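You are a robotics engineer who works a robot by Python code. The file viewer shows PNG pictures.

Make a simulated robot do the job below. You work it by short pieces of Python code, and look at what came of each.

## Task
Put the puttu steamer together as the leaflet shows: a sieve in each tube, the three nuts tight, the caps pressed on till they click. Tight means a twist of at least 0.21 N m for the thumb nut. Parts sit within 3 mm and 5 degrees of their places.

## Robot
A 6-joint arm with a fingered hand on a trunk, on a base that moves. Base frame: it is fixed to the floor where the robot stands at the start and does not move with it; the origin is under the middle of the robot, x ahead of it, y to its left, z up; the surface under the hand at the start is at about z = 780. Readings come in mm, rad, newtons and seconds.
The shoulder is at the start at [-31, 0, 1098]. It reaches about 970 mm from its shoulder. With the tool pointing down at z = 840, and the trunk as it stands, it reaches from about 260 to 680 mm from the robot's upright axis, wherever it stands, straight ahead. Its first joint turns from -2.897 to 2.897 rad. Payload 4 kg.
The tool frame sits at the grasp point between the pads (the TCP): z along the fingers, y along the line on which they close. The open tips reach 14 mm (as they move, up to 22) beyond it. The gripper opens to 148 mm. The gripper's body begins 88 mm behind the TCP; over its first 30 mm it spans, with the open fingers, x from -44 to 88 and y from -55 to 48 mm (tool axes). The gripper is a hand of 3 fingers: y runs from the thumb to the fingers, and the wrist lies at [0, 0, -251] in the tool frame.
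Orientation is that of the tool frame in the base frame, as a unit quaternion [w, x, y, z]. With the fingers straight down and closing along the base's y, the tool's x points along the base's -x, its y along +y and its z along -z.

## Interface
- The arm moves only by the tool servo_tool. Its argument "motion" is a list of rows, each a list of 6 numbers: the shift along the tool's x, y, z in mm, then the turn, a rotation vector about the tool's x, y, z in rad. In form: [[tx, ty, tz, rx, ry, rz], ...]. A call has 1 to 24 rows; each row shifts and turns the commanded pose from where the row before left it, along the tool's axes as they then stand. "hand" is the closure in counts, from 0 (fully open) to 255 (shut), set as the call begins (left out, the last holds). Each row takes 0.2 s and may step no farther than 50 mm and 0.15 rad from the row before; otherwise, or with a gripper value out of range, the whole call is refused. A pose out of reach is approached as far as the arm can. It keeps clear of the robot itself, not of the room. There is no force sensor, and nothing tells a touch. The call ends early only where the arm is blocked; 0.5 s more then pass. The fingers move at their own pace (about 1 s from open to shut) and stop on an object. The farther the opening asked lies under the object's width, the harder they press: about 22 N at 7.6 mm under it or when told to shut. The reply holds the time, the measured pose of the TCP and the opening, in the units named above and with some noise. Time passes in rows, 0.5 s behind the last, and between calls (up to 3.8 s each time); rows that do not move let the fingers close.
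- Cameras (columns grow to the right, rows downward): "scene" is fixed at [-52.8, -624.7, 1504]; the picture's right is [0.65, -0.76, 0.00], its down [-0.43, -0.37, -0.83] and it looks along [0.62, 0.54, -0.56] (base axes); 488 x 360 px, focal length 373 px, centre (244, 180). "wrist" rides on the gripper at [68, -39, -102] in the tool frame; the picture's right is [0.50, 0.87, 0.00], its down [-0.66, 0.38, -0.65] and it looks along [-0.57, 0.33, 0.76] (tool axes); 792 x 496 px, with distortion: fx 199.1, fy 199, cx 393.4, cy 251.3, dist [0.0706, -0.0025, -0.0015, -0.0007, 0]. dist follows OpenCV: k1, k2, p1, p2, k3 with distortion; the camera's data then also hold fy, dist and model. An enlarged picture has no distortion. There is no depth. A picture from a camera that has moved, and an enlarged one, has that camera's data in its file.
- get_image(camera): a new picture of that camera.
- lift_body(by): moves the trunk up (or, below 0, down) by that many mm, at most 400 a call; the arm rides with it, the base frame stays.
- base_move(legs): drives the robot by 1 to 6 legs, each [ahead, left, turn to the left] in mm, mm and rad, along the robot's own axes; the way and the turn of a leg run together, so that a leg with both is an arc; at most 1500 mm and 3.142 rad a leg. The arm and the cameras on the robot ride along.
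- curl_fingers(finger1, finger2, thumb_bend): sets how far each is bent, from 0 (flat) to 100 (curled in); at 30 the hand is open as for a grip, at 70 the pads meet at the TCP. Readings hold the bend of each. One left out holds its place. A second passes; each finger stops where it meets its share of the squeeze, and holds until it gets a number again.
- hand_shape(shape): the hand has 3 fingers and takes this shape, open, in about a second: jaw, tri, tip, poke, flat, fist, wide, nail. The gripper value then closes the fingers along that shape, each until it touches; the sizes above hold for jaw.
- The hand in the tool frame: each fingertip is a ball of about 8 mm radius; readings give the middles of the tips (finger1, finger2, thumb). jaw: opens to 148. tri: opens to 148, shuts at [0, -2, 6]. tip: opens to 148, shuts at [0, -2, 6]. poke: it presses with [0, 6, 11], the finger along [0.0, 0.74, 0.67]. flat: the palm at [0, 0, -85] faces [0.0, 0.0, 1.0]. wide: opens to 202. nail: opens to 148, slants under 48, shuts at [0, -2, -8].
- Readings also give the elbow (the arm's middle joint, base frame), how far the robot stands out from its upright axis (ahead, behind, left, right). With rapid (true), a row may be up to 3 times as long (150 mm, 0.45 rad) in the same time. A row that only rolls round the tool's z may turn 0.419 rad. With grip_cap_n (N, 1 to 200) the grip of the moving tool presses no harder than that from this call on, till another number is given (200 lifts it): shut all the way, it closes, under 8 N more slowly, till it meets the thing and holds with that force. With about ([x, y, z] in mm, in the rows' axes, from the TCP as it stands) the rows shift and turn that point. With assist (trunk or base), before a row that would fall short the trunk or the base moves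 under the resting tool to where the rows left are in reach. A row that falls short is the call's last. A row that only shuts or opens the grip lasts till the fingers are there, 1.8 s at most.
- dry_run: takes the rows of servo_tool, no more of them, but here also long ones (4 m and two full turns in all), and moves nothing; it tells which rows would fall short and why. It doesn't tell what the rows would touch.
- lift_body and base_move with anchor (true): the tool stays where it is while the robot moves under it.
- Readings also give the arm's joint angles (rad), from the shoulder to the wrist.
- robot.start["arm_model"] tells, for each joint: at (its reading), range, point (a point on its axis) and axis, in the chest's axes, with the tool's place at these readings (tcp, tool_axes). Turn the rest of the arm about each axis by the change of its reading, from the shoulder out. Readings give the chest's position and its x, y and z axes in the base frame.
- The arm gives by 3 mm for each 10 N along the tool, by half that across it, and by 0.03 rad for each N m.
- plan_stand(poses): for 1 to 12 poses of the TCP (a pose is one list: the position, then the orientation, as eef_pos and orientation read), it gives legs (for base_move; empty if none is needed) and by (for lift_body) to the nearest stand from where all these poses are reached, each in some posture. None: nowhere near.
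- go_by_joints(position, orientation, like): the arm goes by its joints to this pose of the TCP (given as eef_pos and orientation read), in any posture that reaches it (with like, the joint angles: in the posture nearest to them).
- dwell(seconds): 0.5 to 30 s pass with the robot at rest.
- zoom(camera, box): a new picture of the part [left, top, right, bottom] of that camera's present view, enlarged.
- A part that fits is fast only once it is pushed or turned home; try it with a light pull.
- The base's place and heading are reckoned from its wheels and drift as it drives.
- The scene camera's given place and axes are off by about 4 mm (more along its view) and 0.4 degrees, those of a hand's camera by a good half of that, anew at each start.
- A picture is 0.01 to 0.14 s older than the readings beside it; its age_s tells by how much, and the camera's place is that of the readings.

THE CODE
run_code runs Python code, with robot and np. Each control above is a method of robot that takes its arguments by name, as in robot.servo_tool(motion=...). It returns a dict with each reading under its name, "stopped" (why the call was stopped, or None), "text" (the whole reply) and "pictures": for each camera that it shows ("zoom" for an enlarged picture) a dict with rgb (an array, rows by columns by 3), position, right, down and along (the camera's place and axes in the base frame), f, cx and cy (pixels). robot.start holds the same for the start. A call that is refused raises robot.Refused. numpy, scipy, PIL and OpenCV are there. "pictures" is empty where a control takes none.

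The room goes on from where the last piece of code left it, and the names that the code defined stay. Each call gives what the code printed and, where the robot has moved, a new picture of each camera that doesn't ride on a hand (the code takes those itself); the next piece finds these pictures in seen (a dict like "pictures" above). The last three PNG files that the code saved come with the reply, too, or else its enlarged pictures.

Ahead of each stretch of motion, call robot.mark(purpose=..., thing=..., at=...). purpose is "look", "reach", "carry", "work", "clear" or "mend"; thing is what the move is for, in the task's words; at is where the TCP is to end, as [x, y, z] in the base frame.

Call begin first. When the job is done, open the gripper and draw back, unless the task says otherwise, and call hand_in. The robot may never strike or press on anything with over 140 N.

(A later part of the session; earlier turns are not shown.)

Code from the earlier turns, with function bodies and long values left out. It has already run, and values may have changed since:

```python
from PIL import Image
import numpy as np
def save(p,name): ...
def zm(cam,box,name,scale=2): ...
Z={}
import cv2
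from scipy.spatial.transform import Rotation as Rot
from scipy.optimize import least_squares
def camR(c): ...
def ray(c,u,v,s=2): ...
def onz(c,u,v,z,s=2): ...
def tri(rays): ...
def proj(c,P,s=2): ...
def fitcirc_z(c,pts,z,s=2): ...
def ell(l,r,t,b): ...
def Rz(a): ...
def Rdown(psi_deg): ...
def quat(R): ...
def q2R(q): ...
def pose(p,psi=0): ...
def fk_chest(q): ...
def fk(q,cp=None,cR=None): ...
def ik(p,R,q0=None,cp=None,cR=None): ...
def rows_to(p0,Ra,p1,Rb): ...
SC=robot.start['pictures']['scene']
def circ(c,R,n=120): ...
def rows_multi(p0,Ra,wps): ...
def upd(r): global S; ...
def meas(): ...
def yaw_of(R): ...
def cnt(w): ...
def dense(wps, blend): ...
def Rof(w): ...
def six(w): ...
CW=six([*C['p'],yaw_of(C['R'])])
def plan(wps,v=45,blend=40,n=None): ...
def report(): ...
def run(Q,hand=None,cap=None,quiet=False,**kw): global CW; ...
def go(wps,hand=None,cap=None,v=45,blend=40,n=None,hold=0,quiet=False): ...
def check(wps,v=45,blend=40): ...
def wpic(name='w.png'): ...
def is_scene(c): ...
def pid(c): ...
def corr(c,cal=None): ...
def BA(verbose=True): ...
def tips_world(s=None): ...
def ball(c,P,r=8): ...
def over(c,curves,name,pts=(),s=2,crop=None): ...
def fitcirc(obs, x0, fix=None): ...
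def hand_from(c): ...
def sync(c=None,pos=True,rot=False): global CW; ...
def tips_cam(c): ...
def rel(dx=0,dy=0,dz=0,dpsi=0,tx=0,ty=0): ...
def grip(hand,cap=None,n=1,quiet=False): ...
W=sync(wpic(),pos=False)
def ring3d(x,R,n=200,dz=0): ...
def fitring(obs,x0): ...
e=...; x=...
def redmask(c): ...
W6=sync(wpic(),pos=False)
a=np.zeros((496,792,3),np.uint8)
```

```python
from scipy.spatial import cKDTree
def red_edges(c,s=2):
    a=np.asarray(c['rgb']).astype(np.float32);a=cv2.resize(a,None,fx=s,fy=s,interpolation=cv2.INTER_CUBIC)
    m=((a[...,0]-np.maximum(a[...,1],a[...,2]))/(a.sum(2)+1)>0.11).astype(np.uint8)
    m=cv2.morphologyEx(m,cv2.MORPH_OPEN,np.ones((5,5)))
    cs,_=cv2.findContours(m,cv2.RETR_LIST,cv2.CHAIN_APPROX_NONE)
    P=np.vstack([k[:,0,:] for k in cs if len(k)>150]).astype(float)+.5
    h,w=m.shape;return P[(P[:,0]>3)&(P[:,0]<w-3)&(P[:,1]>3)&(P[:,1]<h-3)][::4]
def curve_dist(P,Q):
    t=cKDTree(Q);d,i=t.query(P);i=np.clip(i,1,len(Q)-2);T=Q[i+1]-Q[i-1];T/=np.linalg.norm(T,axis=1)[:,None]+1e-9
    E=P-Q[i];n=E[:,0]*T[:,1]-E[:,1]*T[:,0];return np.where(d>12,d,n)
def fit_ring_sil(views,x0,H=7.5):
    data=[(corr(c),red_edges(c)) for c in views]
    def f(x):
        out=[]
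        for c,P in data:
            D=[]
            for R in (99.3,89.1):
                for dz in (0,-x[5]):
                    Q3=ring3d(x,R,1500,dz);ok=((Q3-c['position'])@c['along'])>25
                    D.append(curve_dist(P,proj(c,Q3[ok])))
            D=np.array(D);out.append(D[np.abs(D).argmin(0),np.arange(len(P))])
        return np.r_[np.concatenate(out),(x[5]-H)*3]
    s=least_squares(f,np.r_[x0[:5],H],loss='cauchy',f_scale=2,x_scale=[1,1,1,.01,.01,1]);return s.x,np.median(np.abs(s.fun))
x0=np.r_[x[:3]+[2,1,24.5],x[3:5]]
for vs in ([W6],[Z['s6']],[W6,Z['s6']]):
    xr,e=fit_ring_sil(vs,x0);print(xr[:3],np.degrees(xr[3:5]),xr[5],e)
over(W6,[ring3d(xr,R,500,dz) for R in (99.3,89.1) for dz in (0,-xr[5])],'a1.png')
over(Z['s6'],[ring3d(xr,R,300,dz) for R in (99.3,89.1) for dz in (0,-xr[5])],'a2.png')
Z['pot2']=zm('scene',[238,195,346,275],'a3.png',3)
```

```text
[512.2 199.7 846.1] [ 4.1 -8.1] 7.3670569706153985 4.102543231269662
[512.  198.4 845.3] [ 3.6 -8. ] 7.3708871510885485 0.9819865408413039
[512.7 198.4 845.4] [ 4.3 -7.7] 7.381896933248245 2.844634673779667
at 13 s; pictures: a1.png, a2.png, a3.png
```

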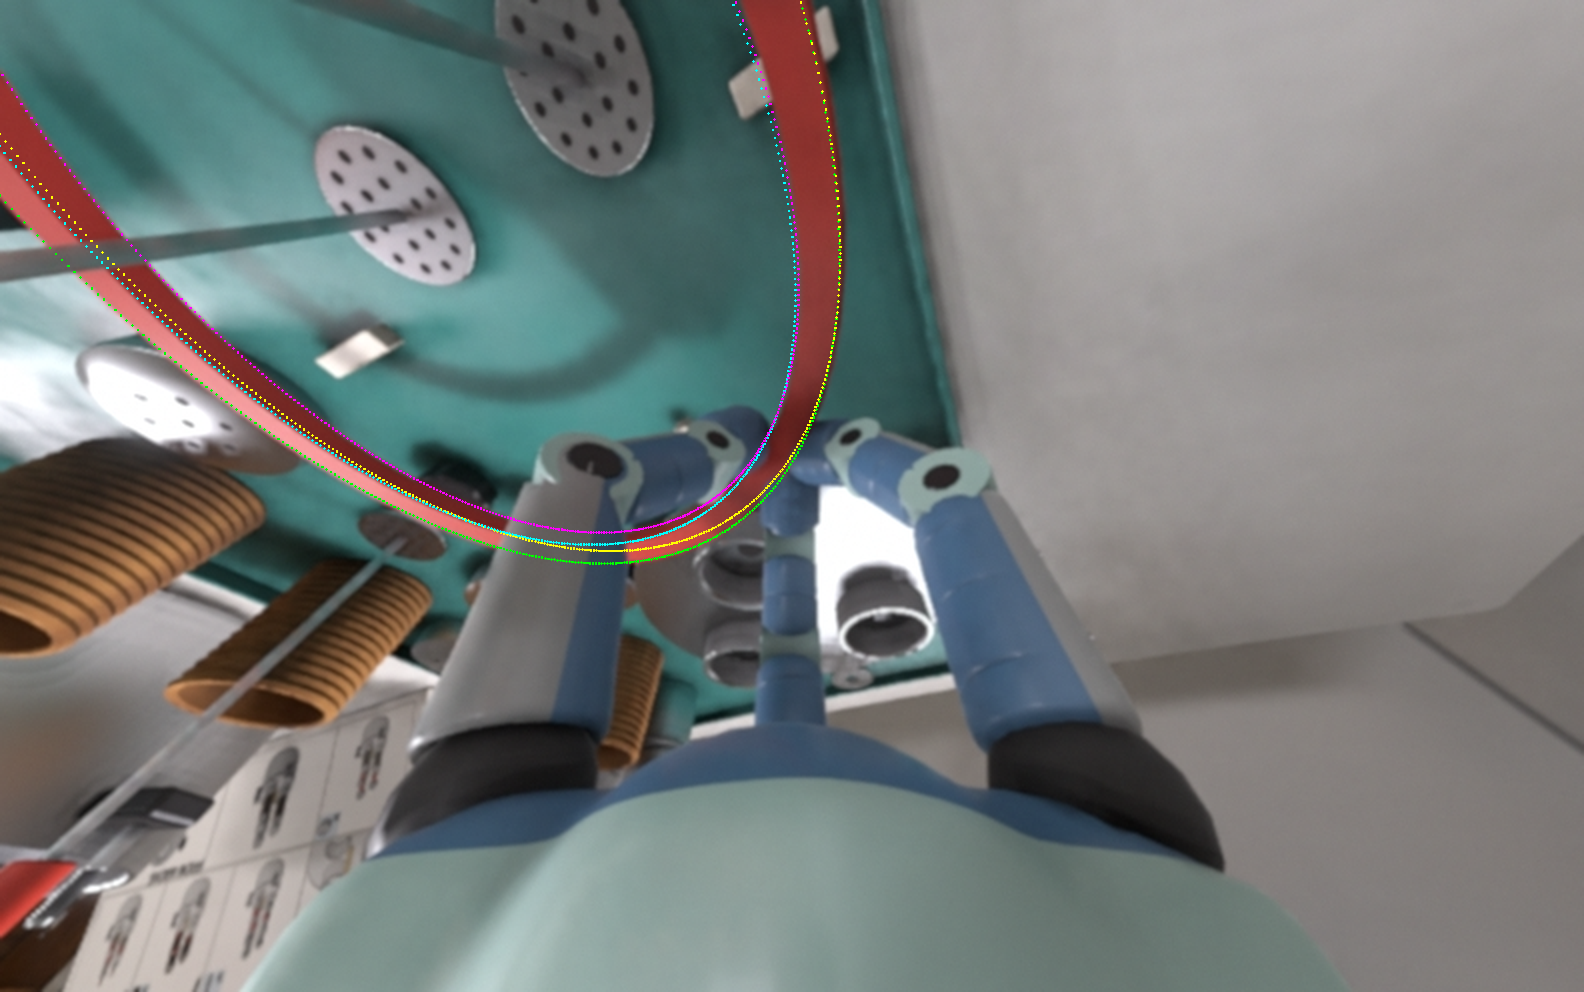

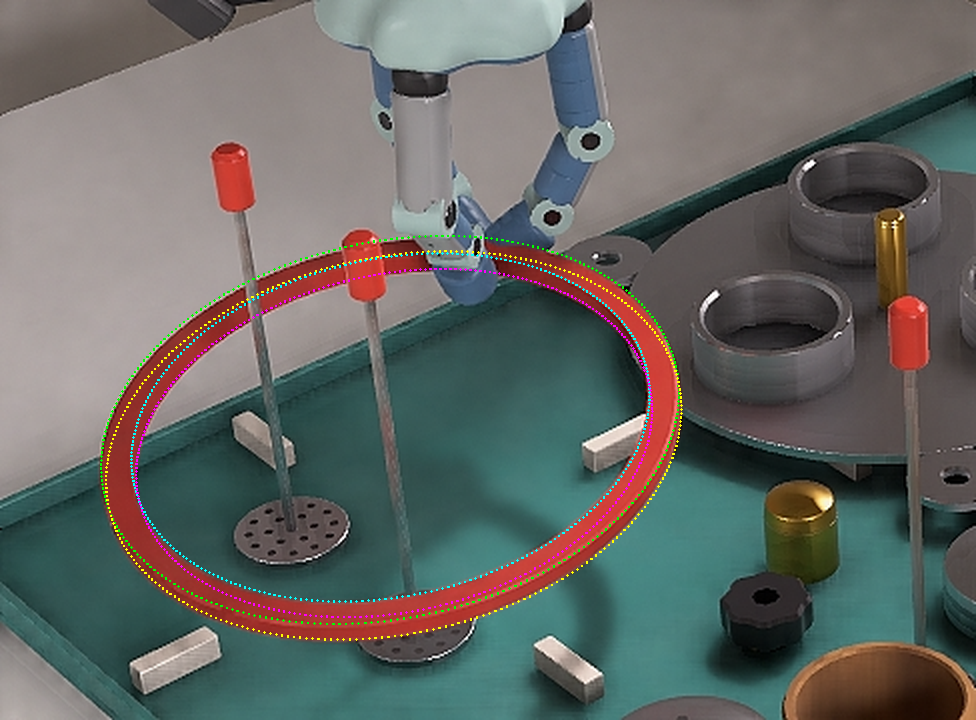

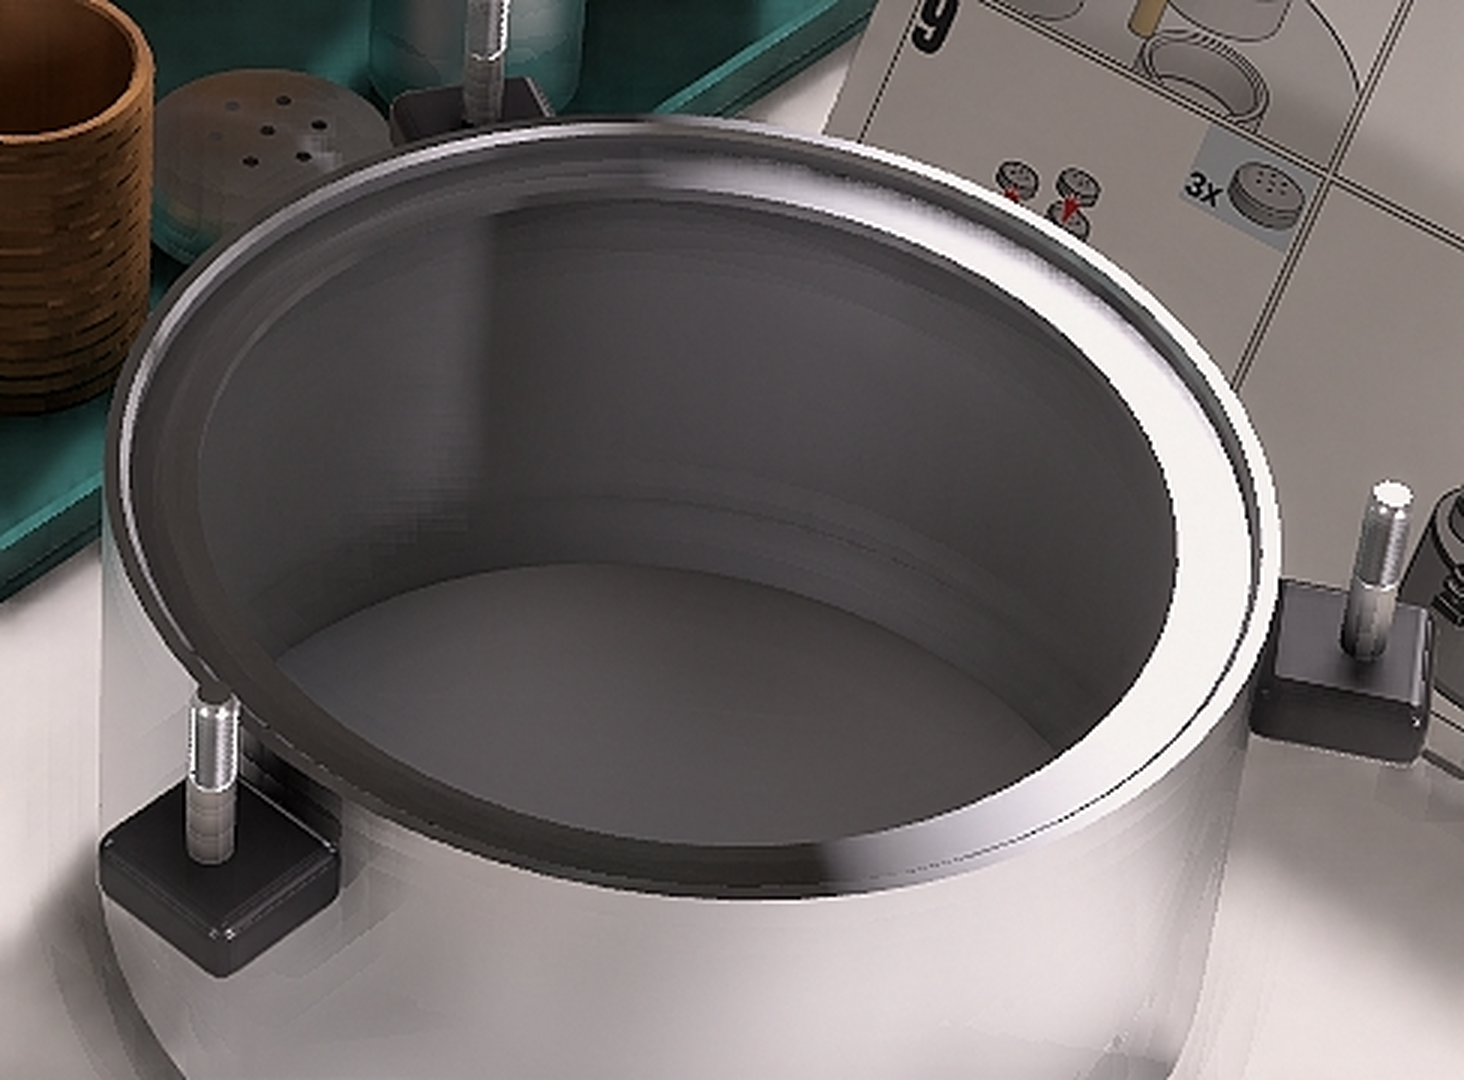

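```python
sc=lambda pts,k=2/3:[(u*k,v*k) for u,v in pts]
top=sc([(104,470),(1281,545),(640,115),(760,899),(300,195),(1000,190),(1200,345),(1150,790),(400,823)])
led=sc([(1177,560),(1100,365),(900,232),(600,192),(1080,740),(750,844),(500,805),(200,470)])
for z in (880,885,890):
    print(fitcirc([(Z['pot2'],top)],[550,-255,z,105],fix={2:z}))
    print('  ledge',fitcirc([(Z['pot2'],led)],[550,-255,z,88],fix={2:z-6}))
print(fitcirc([(Z['pot'],[(470,675),(300,628),(200,530),(640,628),(700,560)])],[550,-255,780,105],fix={2:780}))
print([onz(corr(Z['pot']),u,v,910) for u,v in [(236,372),(808,272),(371,20)]])
ph,Rh=hand_from(W6)
xr,_=fit_ring_sil([W6],x0)
ring_c=Rh.T@(xr[:3]-ph);ring_n=Rh.T@Rot.from_rotvec([xr[3],xr[4],0]).apply([0,0,1])
print(ring_c,np.round(ring_n,4).tolist())
```

```text
(array([ 560.5, -256.6,  880. ,  108.2]), array([ 0.8, -0.7, -0.1, -0.1, -1.4,  1.6, -0.3,  0. ,  0.3]))
  ledge (array([ 561.2, -255.6,  874. ,   90.7]), array([-0.6,  0.3,  1.3, -1.2, -0.4, -0. ,  0.6, -0. ]))
(array([ 555.5, -259.6,  885. ,  107.3]), array([ 0.7, -0.7, -0.1, -0.1, -1.4,  1.6, -0.3,  0. ,  0.3]))
  ledge (array([ 556.3, -258.6,  879. ,   90. ]), array([-0.6,  0.3,  1.3, -1.1, -0.4, -0. ,  0.6, -0. ]))
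(array([ 550.6, -262.6,  890. ,  106.5]), array([ 0.7, -0.7, -0.1, -0.1, -1.3,  1.6, -0.3,  0. ,  0.3]))
  ledge (array([ 551.4, -261.6,  884. ,   89.3]), array([-0.6,  0.3,  1.3, -1.1, -0.4, -0. ,  0.6, -0. ]))
(array([ 553.3, -260.4,  780. ,  106.1]), array([ 0.3, -0.4,  0.2, -0. , -0. ]))
[array([ 430.3, -248.1,  910. ]), array([ 607.6, -370.7,  910. ]), array([ 627.2, -157.8,  910. ])]
[ -1.  -98.8  13.8] [0.0117, -0.1599, -0.9871]
at 13 s; pictures: none, as the robot has not moved
```

```python
scn=corr(SC)
b0=onz(scn,432,302,780,1);b1=onz(scn,345,252,780,1);e_=(b1-b0)/np.linalg.norm(b1-b0)
o,d=ray(scn,484,200,1);P=o+d*((b0-o)@e_)/(d@e_);up=(P-b0)/np.linalg.norm(P-b0);nrm=np.cross(e_,up)
o,d=ray(scn,333,125,1);TL=o+d*((b0-o)@nrm)/(d@nrm);print('leaflet',b0,b1,np.round(up,2).tolist(),TL)
def pose_for(c_tool,n_tool,c_w,n_w,psi):
    def f(t): return (Rof([0,0,0,psi,t[0],t[1]])@n_tool-n_w)[:2]
    t=least_squares(f,[0,0]).x;R=Rof([0,0,0,psi,*t])
    return np.r_[np.array(c_w)-R@c_tool,psi,t]
a=np.radians(-5);tl=np.radians(2.0);n_w=np.array([-np.sin(tl)*np.cos(a),-np.sin(tl)*np.sin(a),np.cos(tl)])
T1=pose_for(ring_c,ring_n,[553.5,-260.7,925],n_w,-95);print(T1)
wps=[rel(0,0,1025-CW[2]),np.r_[T1[:2],1025,T1[3:]],T1]
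check(wps,v=35,blend=[20,50])
```

```text
leaflet [ 673.  -596.6  780. ] [ 685.7 -362.9  780. ] [0.41, -0.02, 0.91] [ 820.9 -204.1 1058.9]
[ 652.9 -268.5  926.3  -95.     1.3    7.1]
23 rows
every row is in reach
at 13 s; pictures: scene
```

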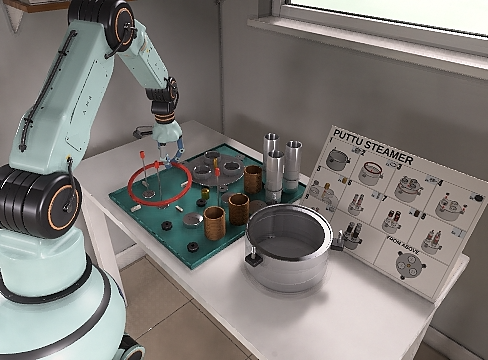

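```python
robot.mark(purpose='carry',thing='gasket ring',at=[653,-268,890])
go(wps,v=35,blend=[20,50])
W7=sync(wpic(),pos=False);Z['W7']=W7
Z['s7']=zm('scene',[236,178,356,275],'a2.png')
Z['w7']=zm('wrist',[0,100,300,330],'a3.png')
```

```text
t 17.8 pos [ 651.6 -270.5  926.7] yaw -94.87 | err [-1.32, -2.0, 0.41] mrad [-0.3, -3.4, 2.2] | w 9.5 tips [[5.1, 4.0, 4.4], [-5.1, 3.0, 2.3], [-0.1, -15.0, 6.6]] q [0.46, 0.74, 0.0, 1.18, 0.04, 1.2, -0.39] stop None
cam-based TCP [ 652.5 -270.2  926.4] yaw -95.00 minus cmd [-0.5 -1.7  0.1] mrad [-0.  -1.1 -0.1] reading-cam [-0.9 -0.3  0.3]
at 18 s; pictures: scene, w.png, a2.png, a3.png
```

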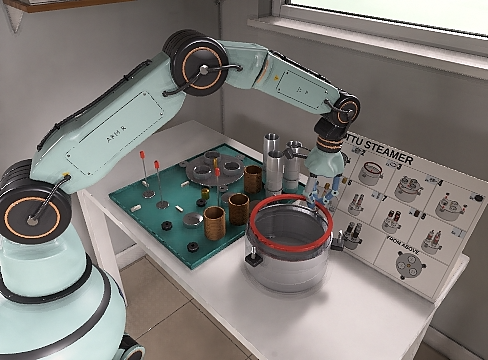

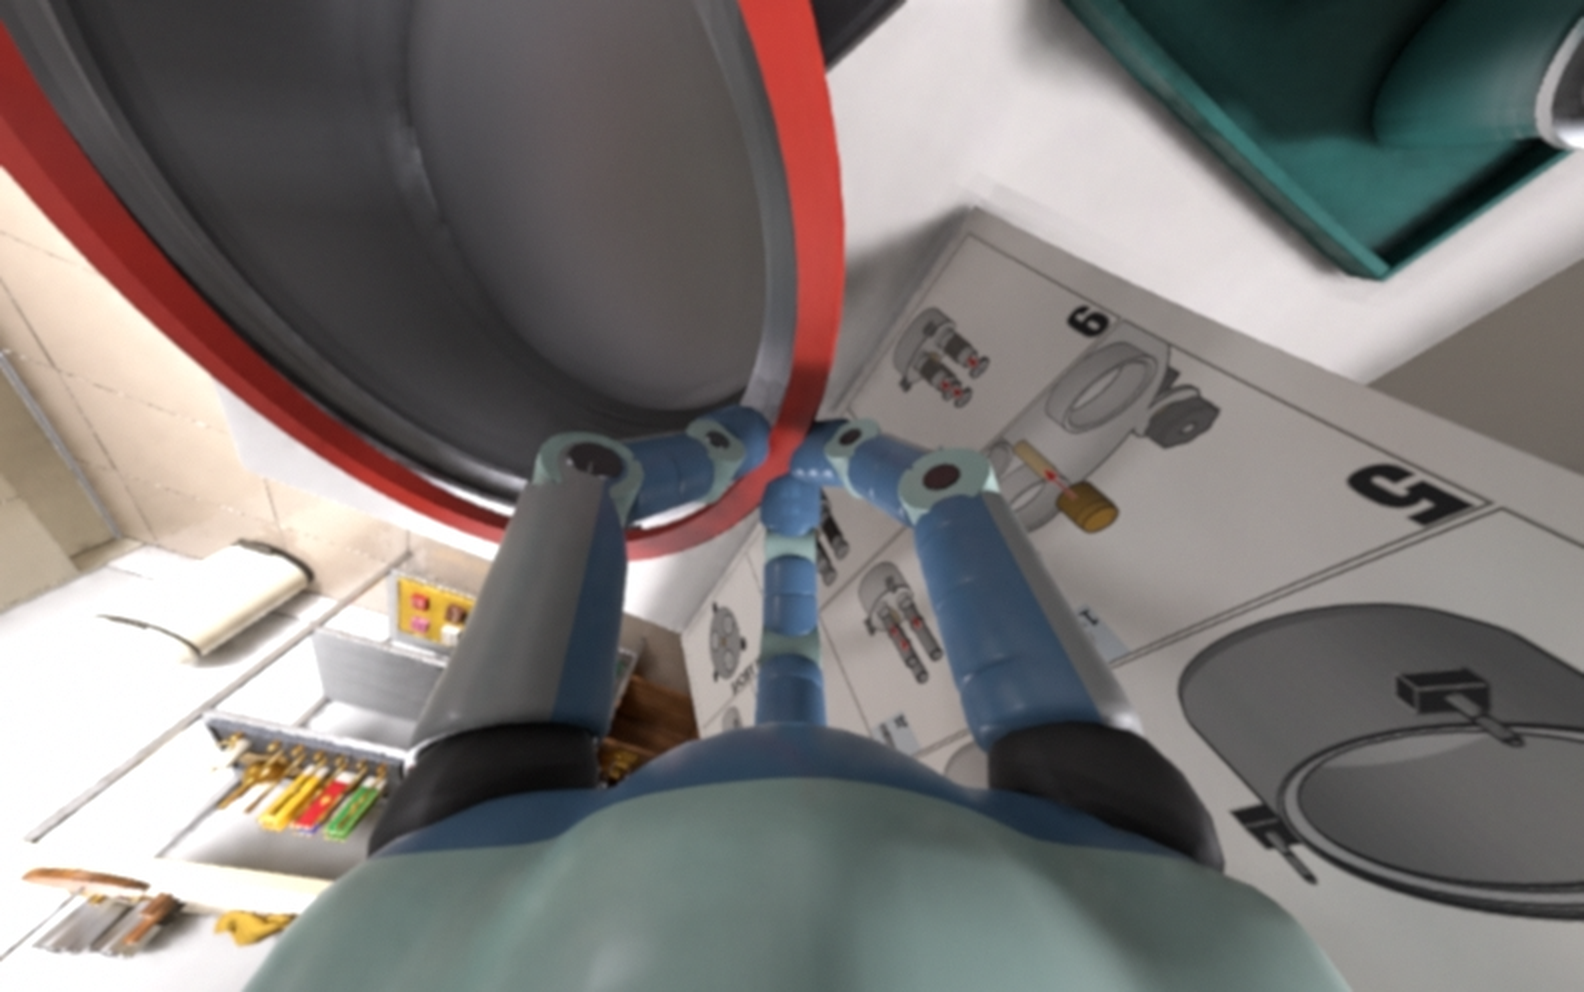

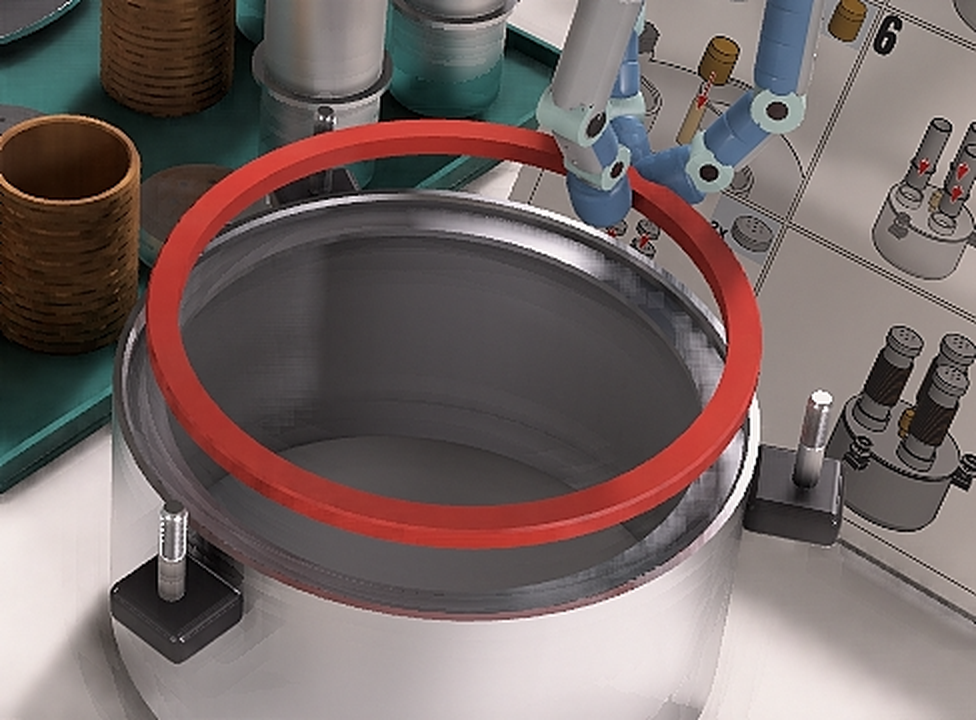

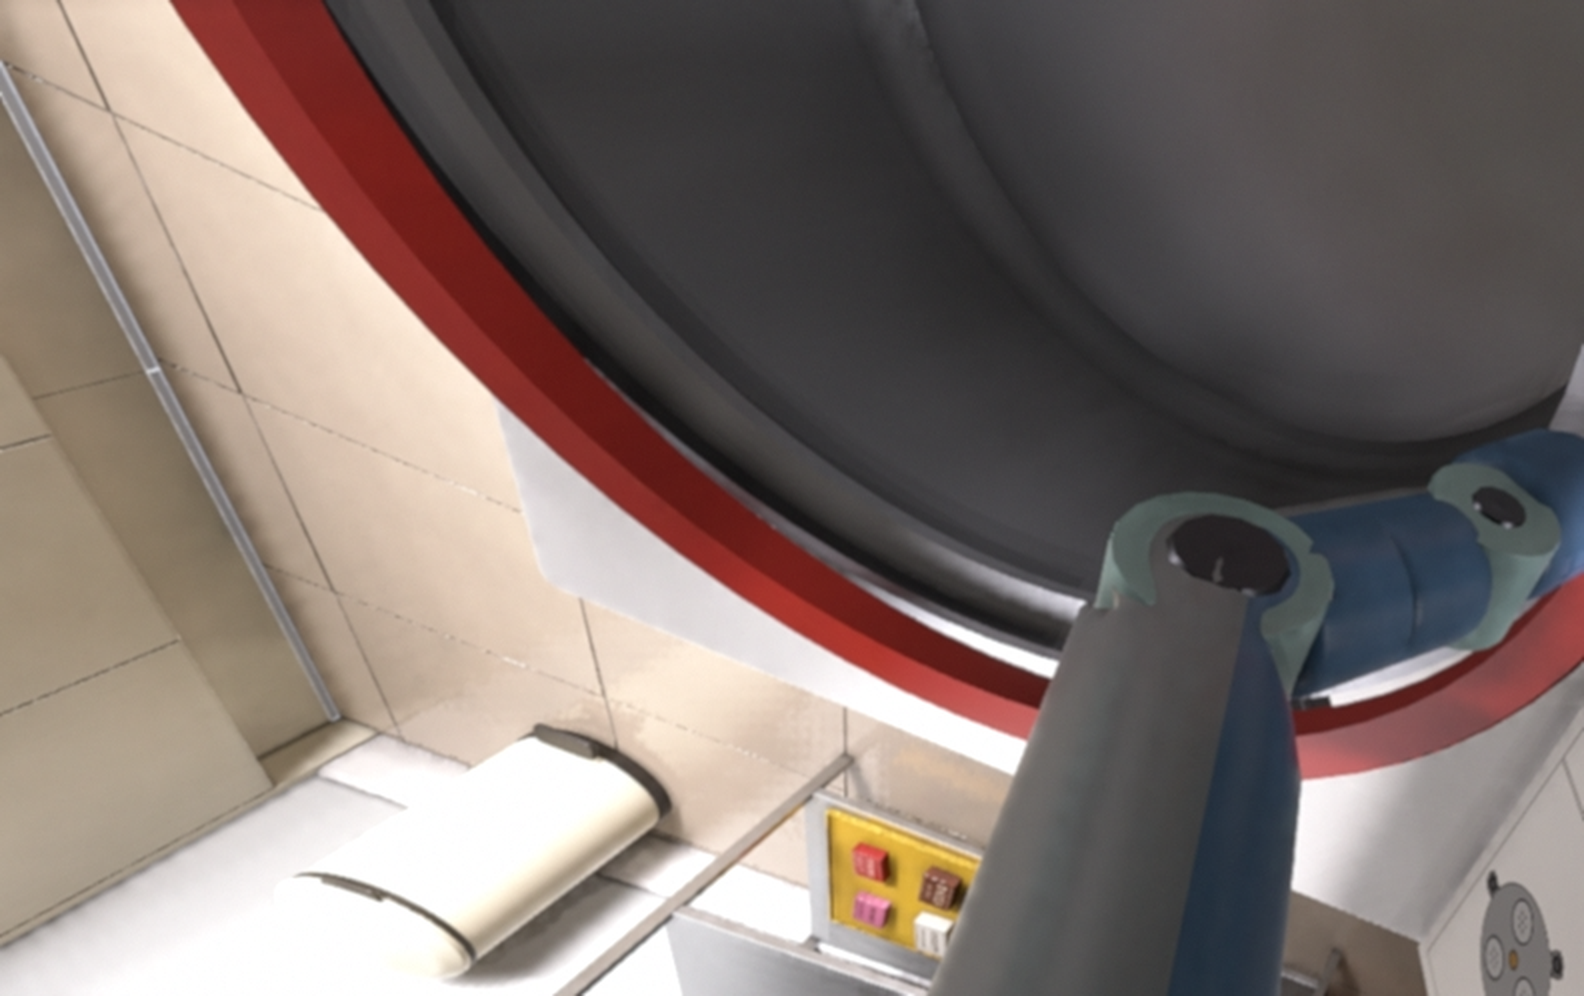

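```python
Z['w7b']=zm('wrist',[250,0,470,215],'a1.png')
ph,Rh=hand_from(W7);nw=Rh@ring_n
x0=np.r_[ph+Rh@ring_c,-nw[1],nw[0]]
print(x0[:3],np.degrees(x0[3:]))
for vs in ([W7],[Z['w7'],Z['w7b']],[Z['s7']],[Z['w7'],Z['w7b'],Z['s7']]):
    xr,e=fit_ring_sil(vs,x0);print(xr[:3],np.degrees(xr[3:5]),xr[5],e)
pc=np.array([553.5,-260.7,887])
def potcurves(pc,n=400): return [circ(pc,106.8,n),circ(pc-[0,0,6],89.7,n),circ(pc-[0,0,6],102,n)]
over(Z['w7'],potcurves(pc),'a2.png');over(Z['w7b'],potcurves(pc),'a1.png');over(Z['s7'],potcurves(pc)+[ring3d(xr,99.3),ring3d(xr,89.1)],'a3.png')
```

```text
[ 553.1 -262.4  925. ] [-0.2 -2.1]
[ 553.  -262.2  930.4] [ 0.5 -4.3] 13.30339138156497 0.9628478856712354
[ 552.8 -261.9  927.8] [ 2.8 -1.8] 6.943420275540544 1.7513896712406463
[ 553.  -263.7  922.7] [-0.4 -3. ] 8.558170324470737 1.1825048610600977
[ 553.2 -263.3  922.3] [-0.3 -3. ] 7.907134171846614 1.6294725759508648
at 18 s; pictures: a2.png, a1.png, a3.png
```

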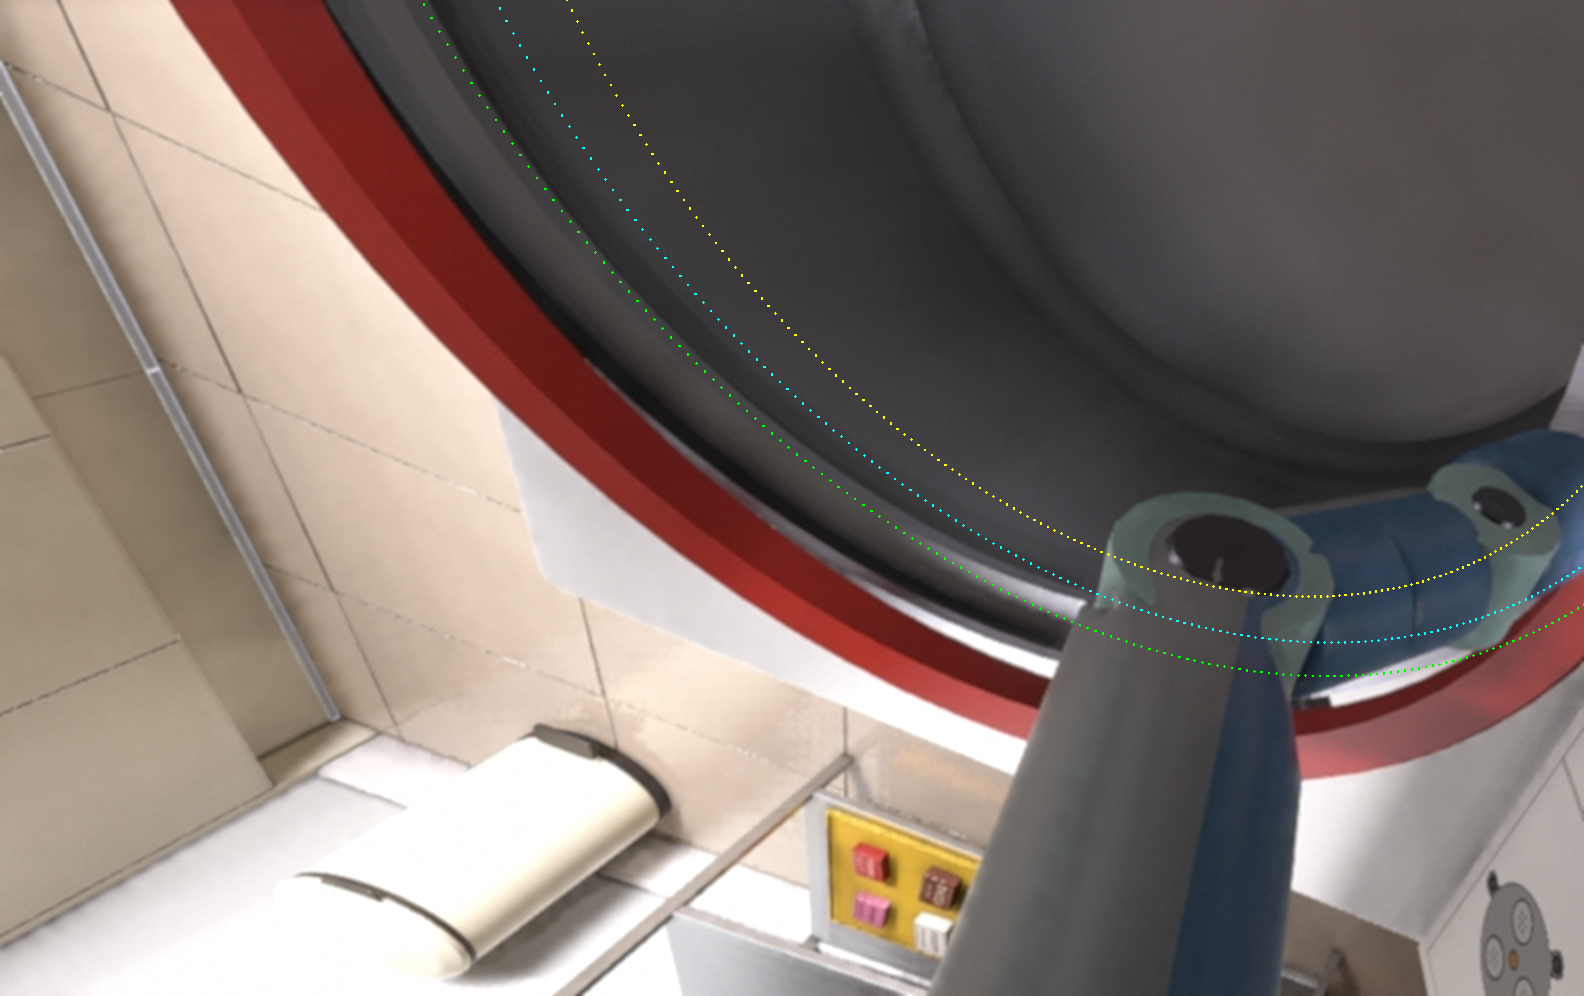

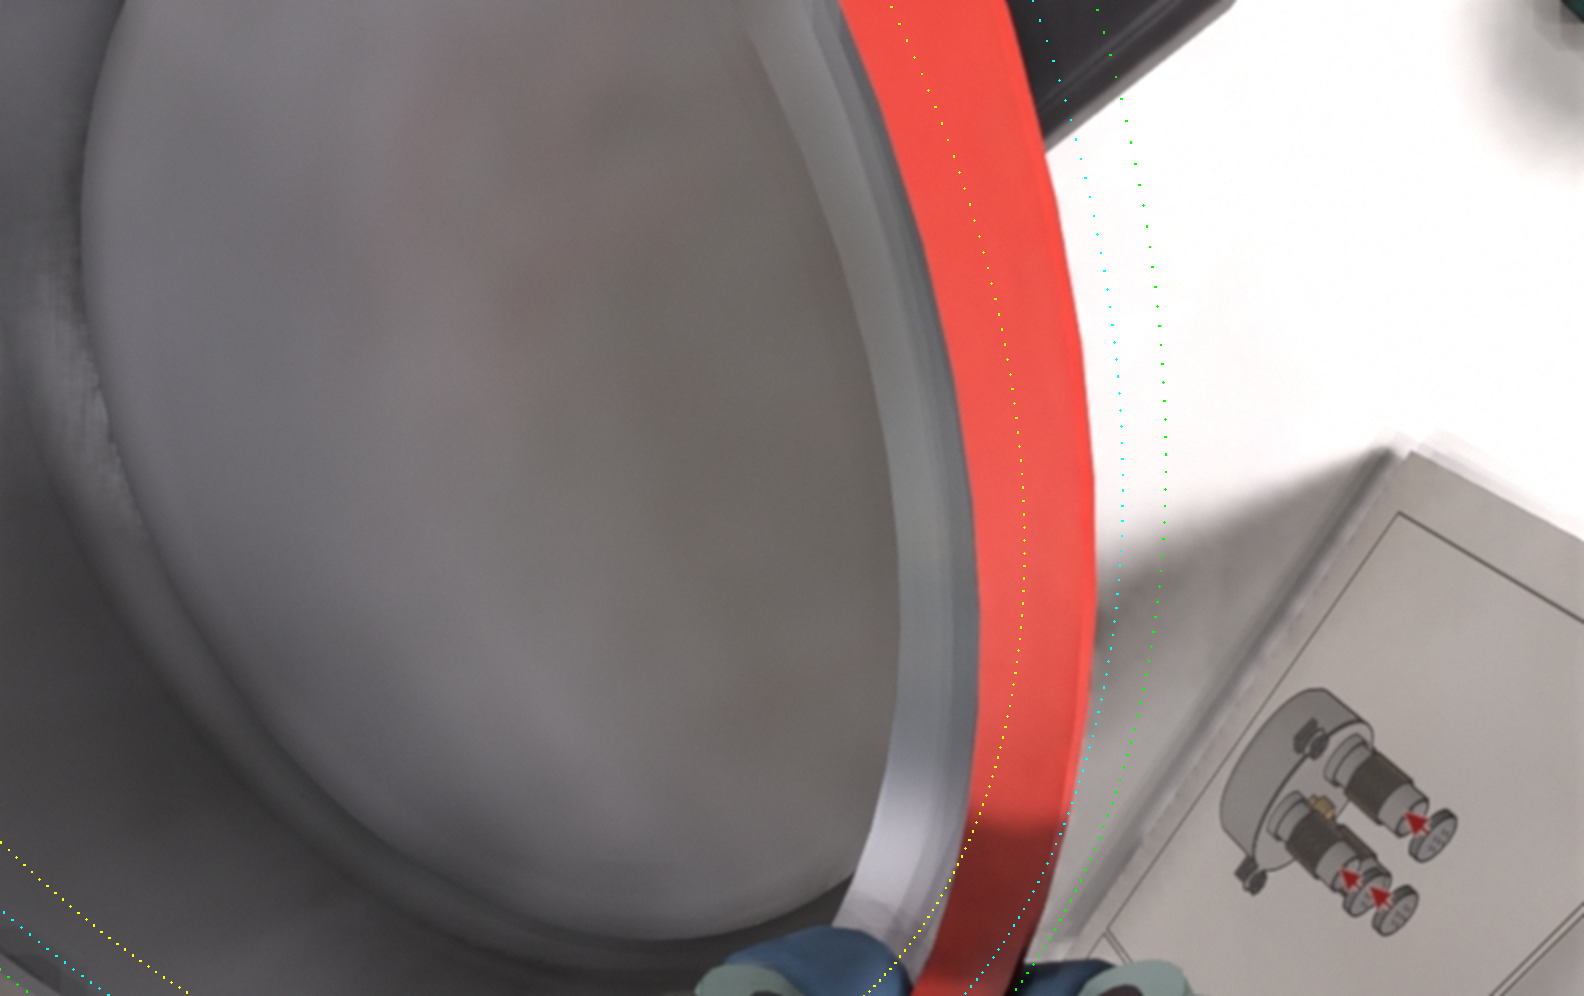

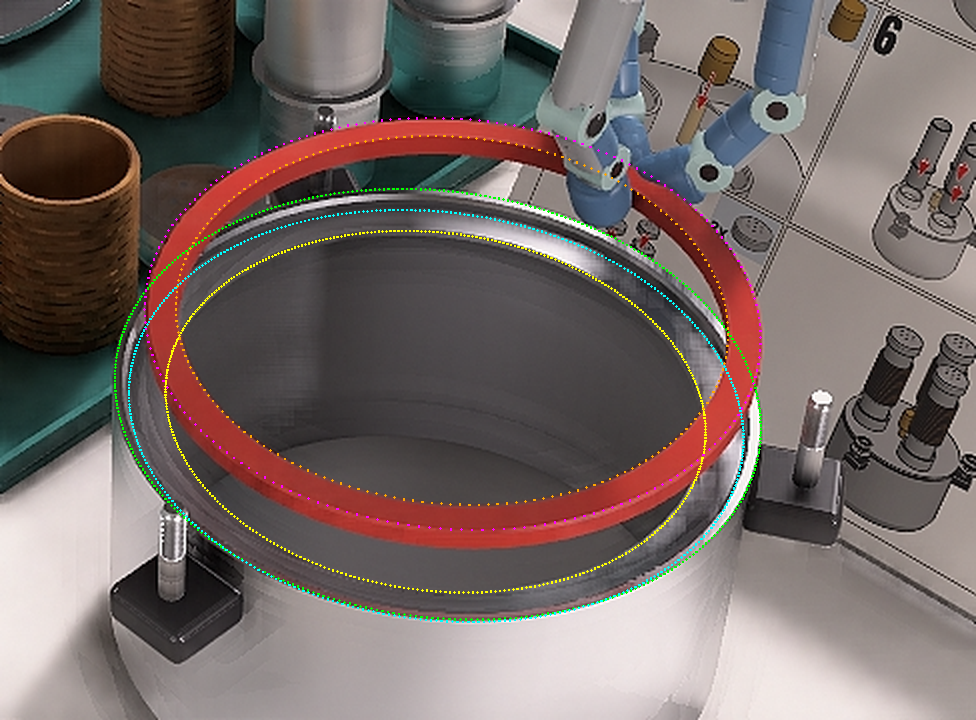

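```python
L1=[(750,35),(830,230),(880,420),(900,620),(885,790),(835,922)]
L2=[(430,5),(520,140),(640,298),(790,440),(950,550),(1085,605)]
lx,e=fitcirc([(Z['pot2'],led),(Z['w7b'],L1),(Z['w7'],L2)],[545,-265,890,88]);print(lx,e)
print(fitcirc([(Z['w7b'],L1),(Z['w7'],L2)],[545,-265,890,88]))
for dz in (4,5,6,7): print(dz,fitcirc([(Z['pot2'],top)],[550,-255,z,105],fix={2:lx[2]+dz})[0])
def potcurves(l,n=400): return [circ(l[:3]+[0,0,6],104.7,n),circ(l[:3],l[3],n),circ(l[:3],100,n)]
over(Z['w7'],potcurves(lx),'a2.png');over(Z['w7b'],potcurves(lx),'a1.png');over(Z['pot2'],potcurves(lx),'a3.png',s=3)
```

```text
[ 543.4 -267.1  892.3   87.6] [-0.7  0.5  1.8 -0.2 -0.5  0.2  1.1  1.1  0.5 -0.1 -0.5 -0.8 -0.7 -1.1 -0.3 -1.8 -0.9 -0.4  1.3  1.6]
(array([ 632.6, -203.8, 1034.2,    0. ]), array([ 0.,  0.,  0.,  0.,  0.,  0.,  0., -0.,  0.,  0.,  0.,  0.]))
4 [ 544.4 -266.4  896.3  105.4]
5 [ 543.4 -267.   897.3  105.2]
6 [ 542.4 -267.6  898.3  105. ]
7 [ 541.4 -268.2  899.3  104.8]
at 18 s; pictures: a2.png, a1.png, a3.png
```

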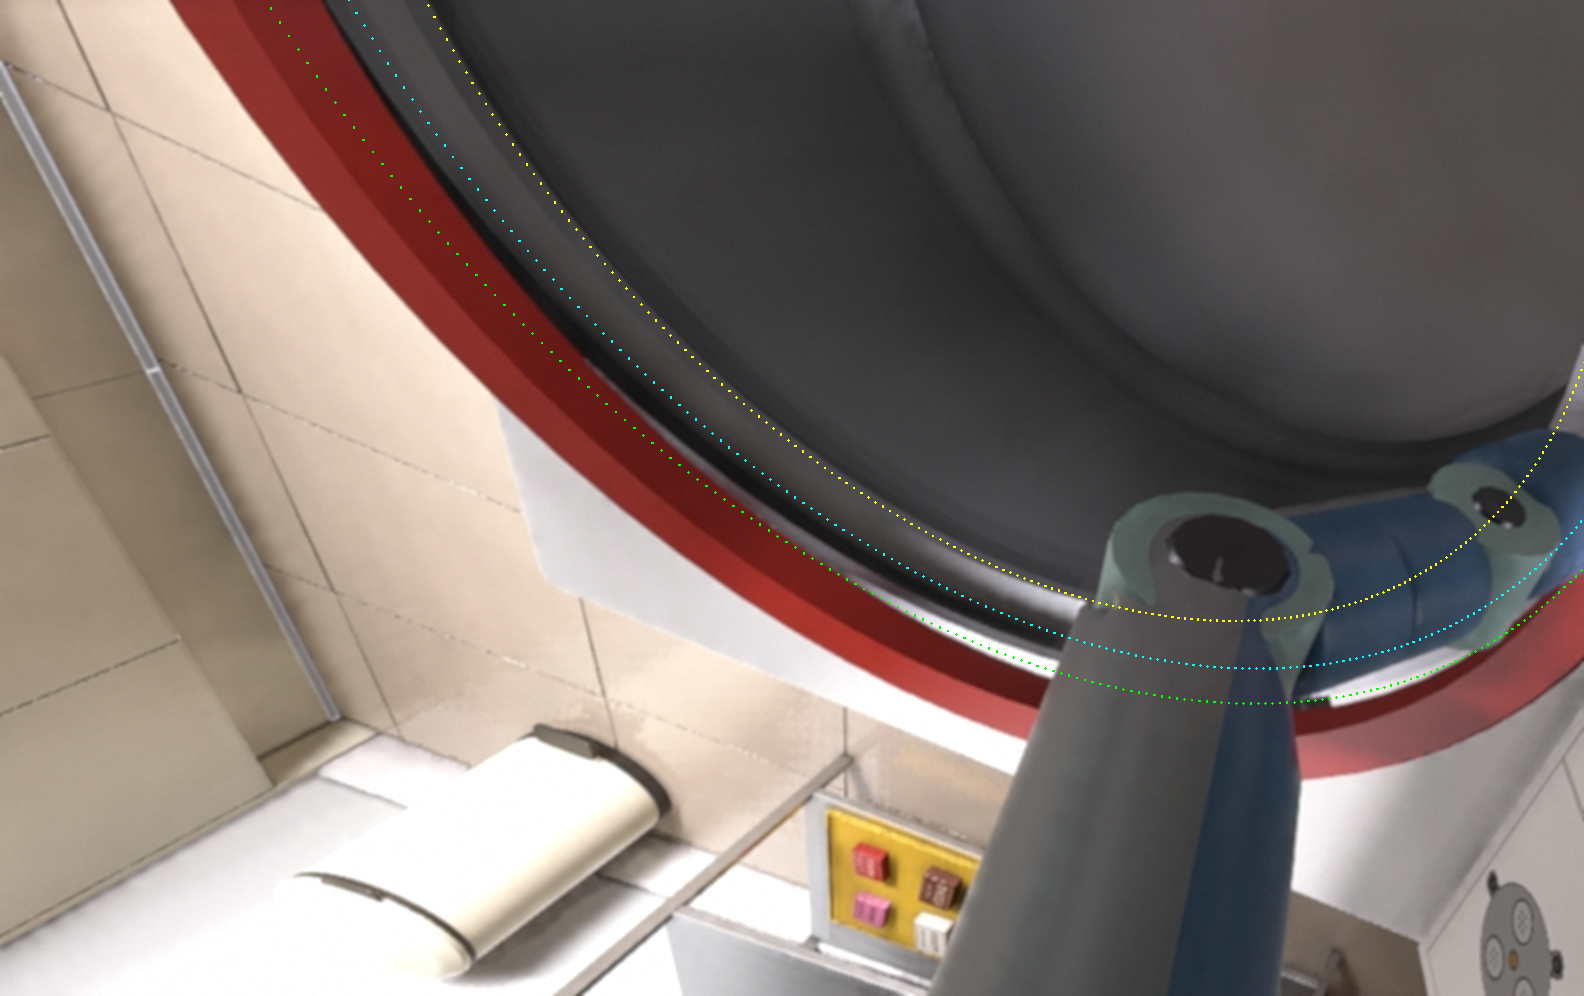

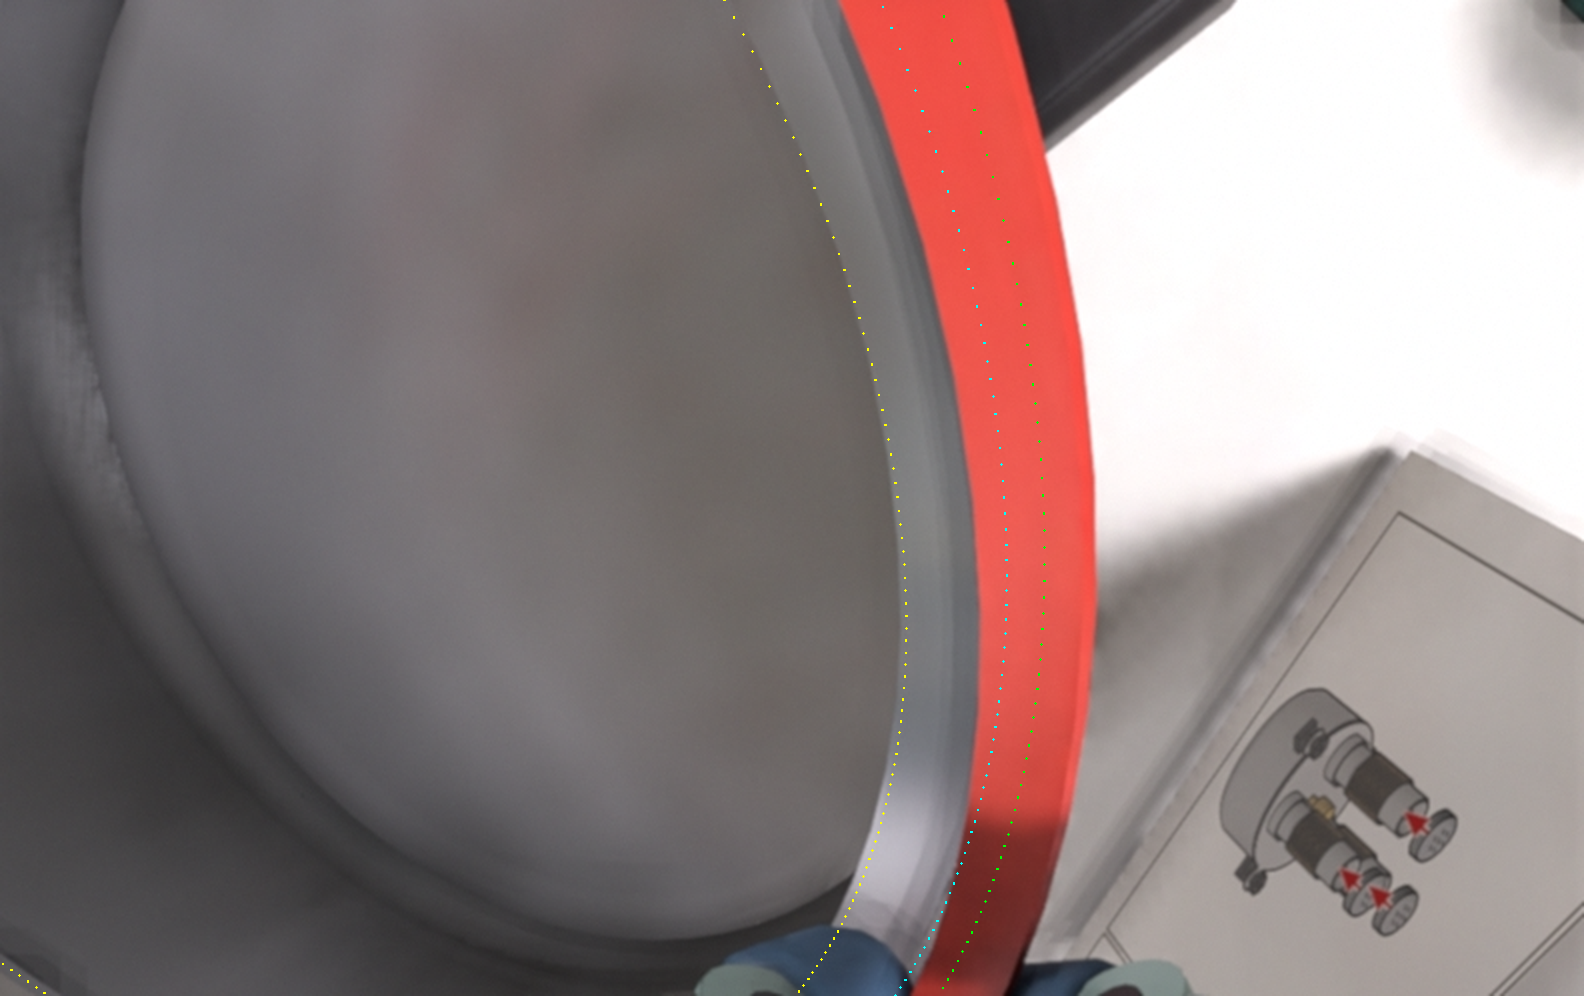

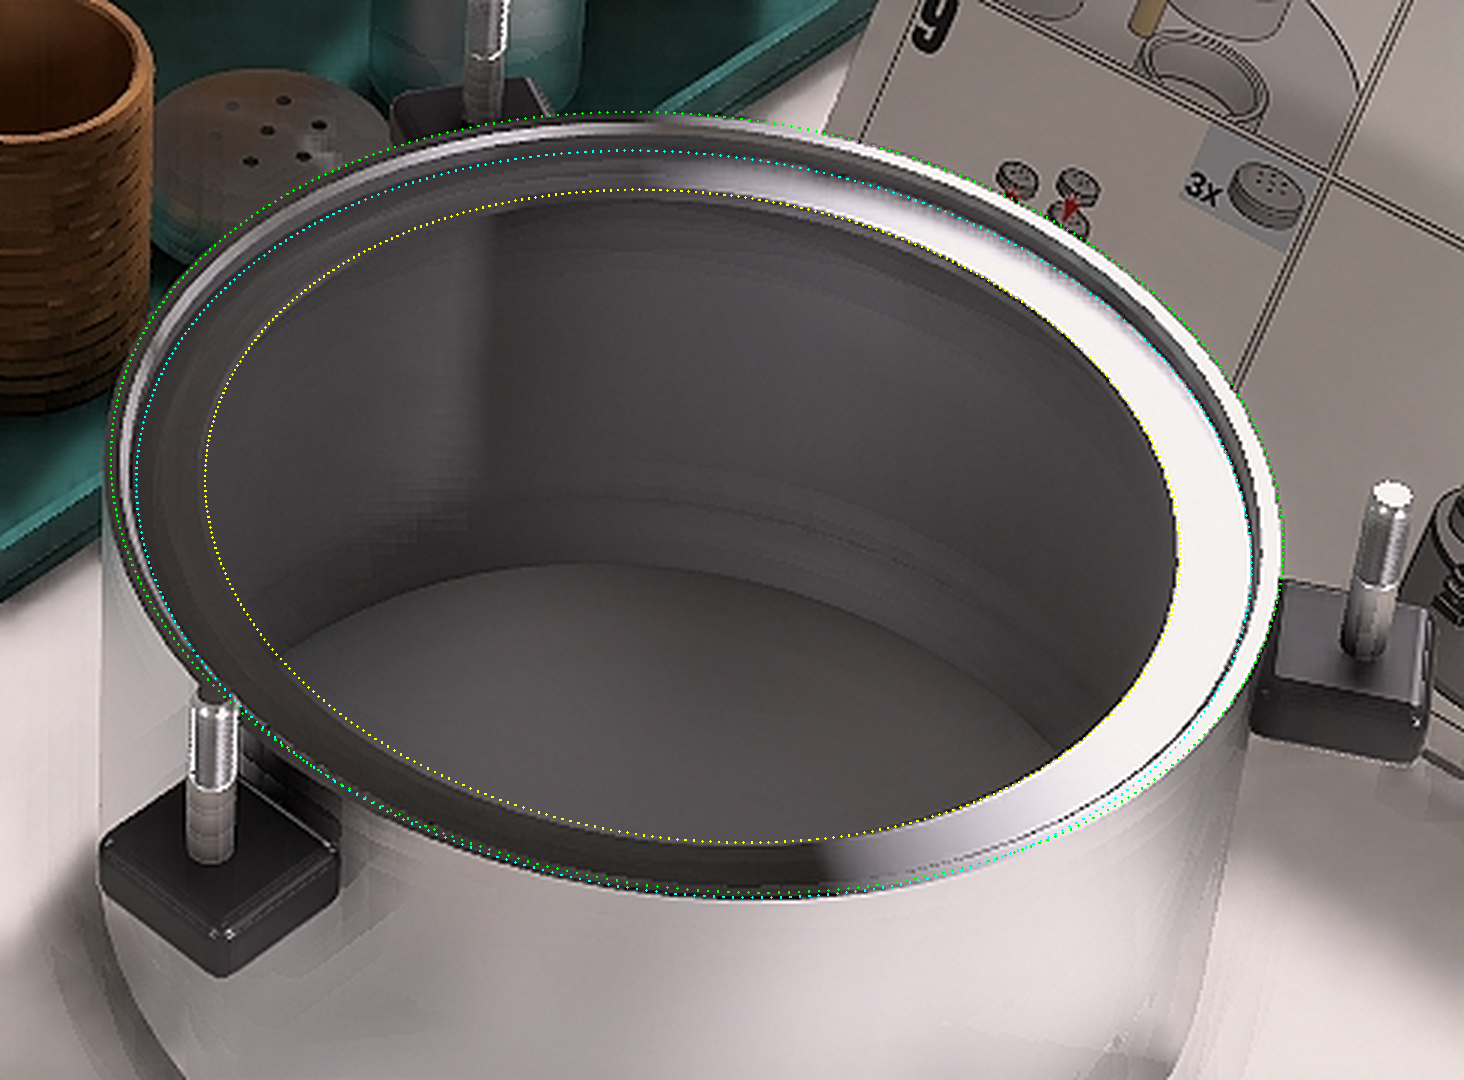

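```python
go([rel(-9.8,-3.8,-4),rel(-9.8,-3.8,-14)],v=8,blend=3)
W8=sync(wpic(),pos=False)
Z['s8']=zm('scene',[238,190,346,270],'a2.png',3)
Z['w8b']=zm('wrist',[300,100,500,300],'a1.png')
xr2,e=fit_ring_sil([Z['s8'],Z['w8b']],np.r_[xr[:3]+[-9.8,-3.8,-14],xr[3:5]]);print(xr2[:3],np.degrees(xr2[3:5]),xr2[5],e)
```

```text
t 18.9 pos [ 641.3 -275.   914. ] yaw -94.87 | err [-1.82, -2.7, 1.71] mrad [-0.3, -3.4, 2.2] | w 9.5 tips [[5.1, 4.0, 4.4], [-5.1, 3.0, 2.3], [-0.1, -15.0, 6.6]] q [0.47, 0.74, 0.0, 1.23, 0.04, 1.15, -0.4] stop None
cam-based TCP [ 642.1 -274.7  913.1] yaw -94.91 minus cmd [-1.  -2.4  0.8] mrad [-2.2 -1.2  1.6] reading-cam [-0.8 -0.3  0.9]
[ 543.4 -267.1  908.3] [-0.3 -3. ] 7.5 2.9994349264902267
at 19 s; pictures: scene, w.png, a2.png, a1.png
```

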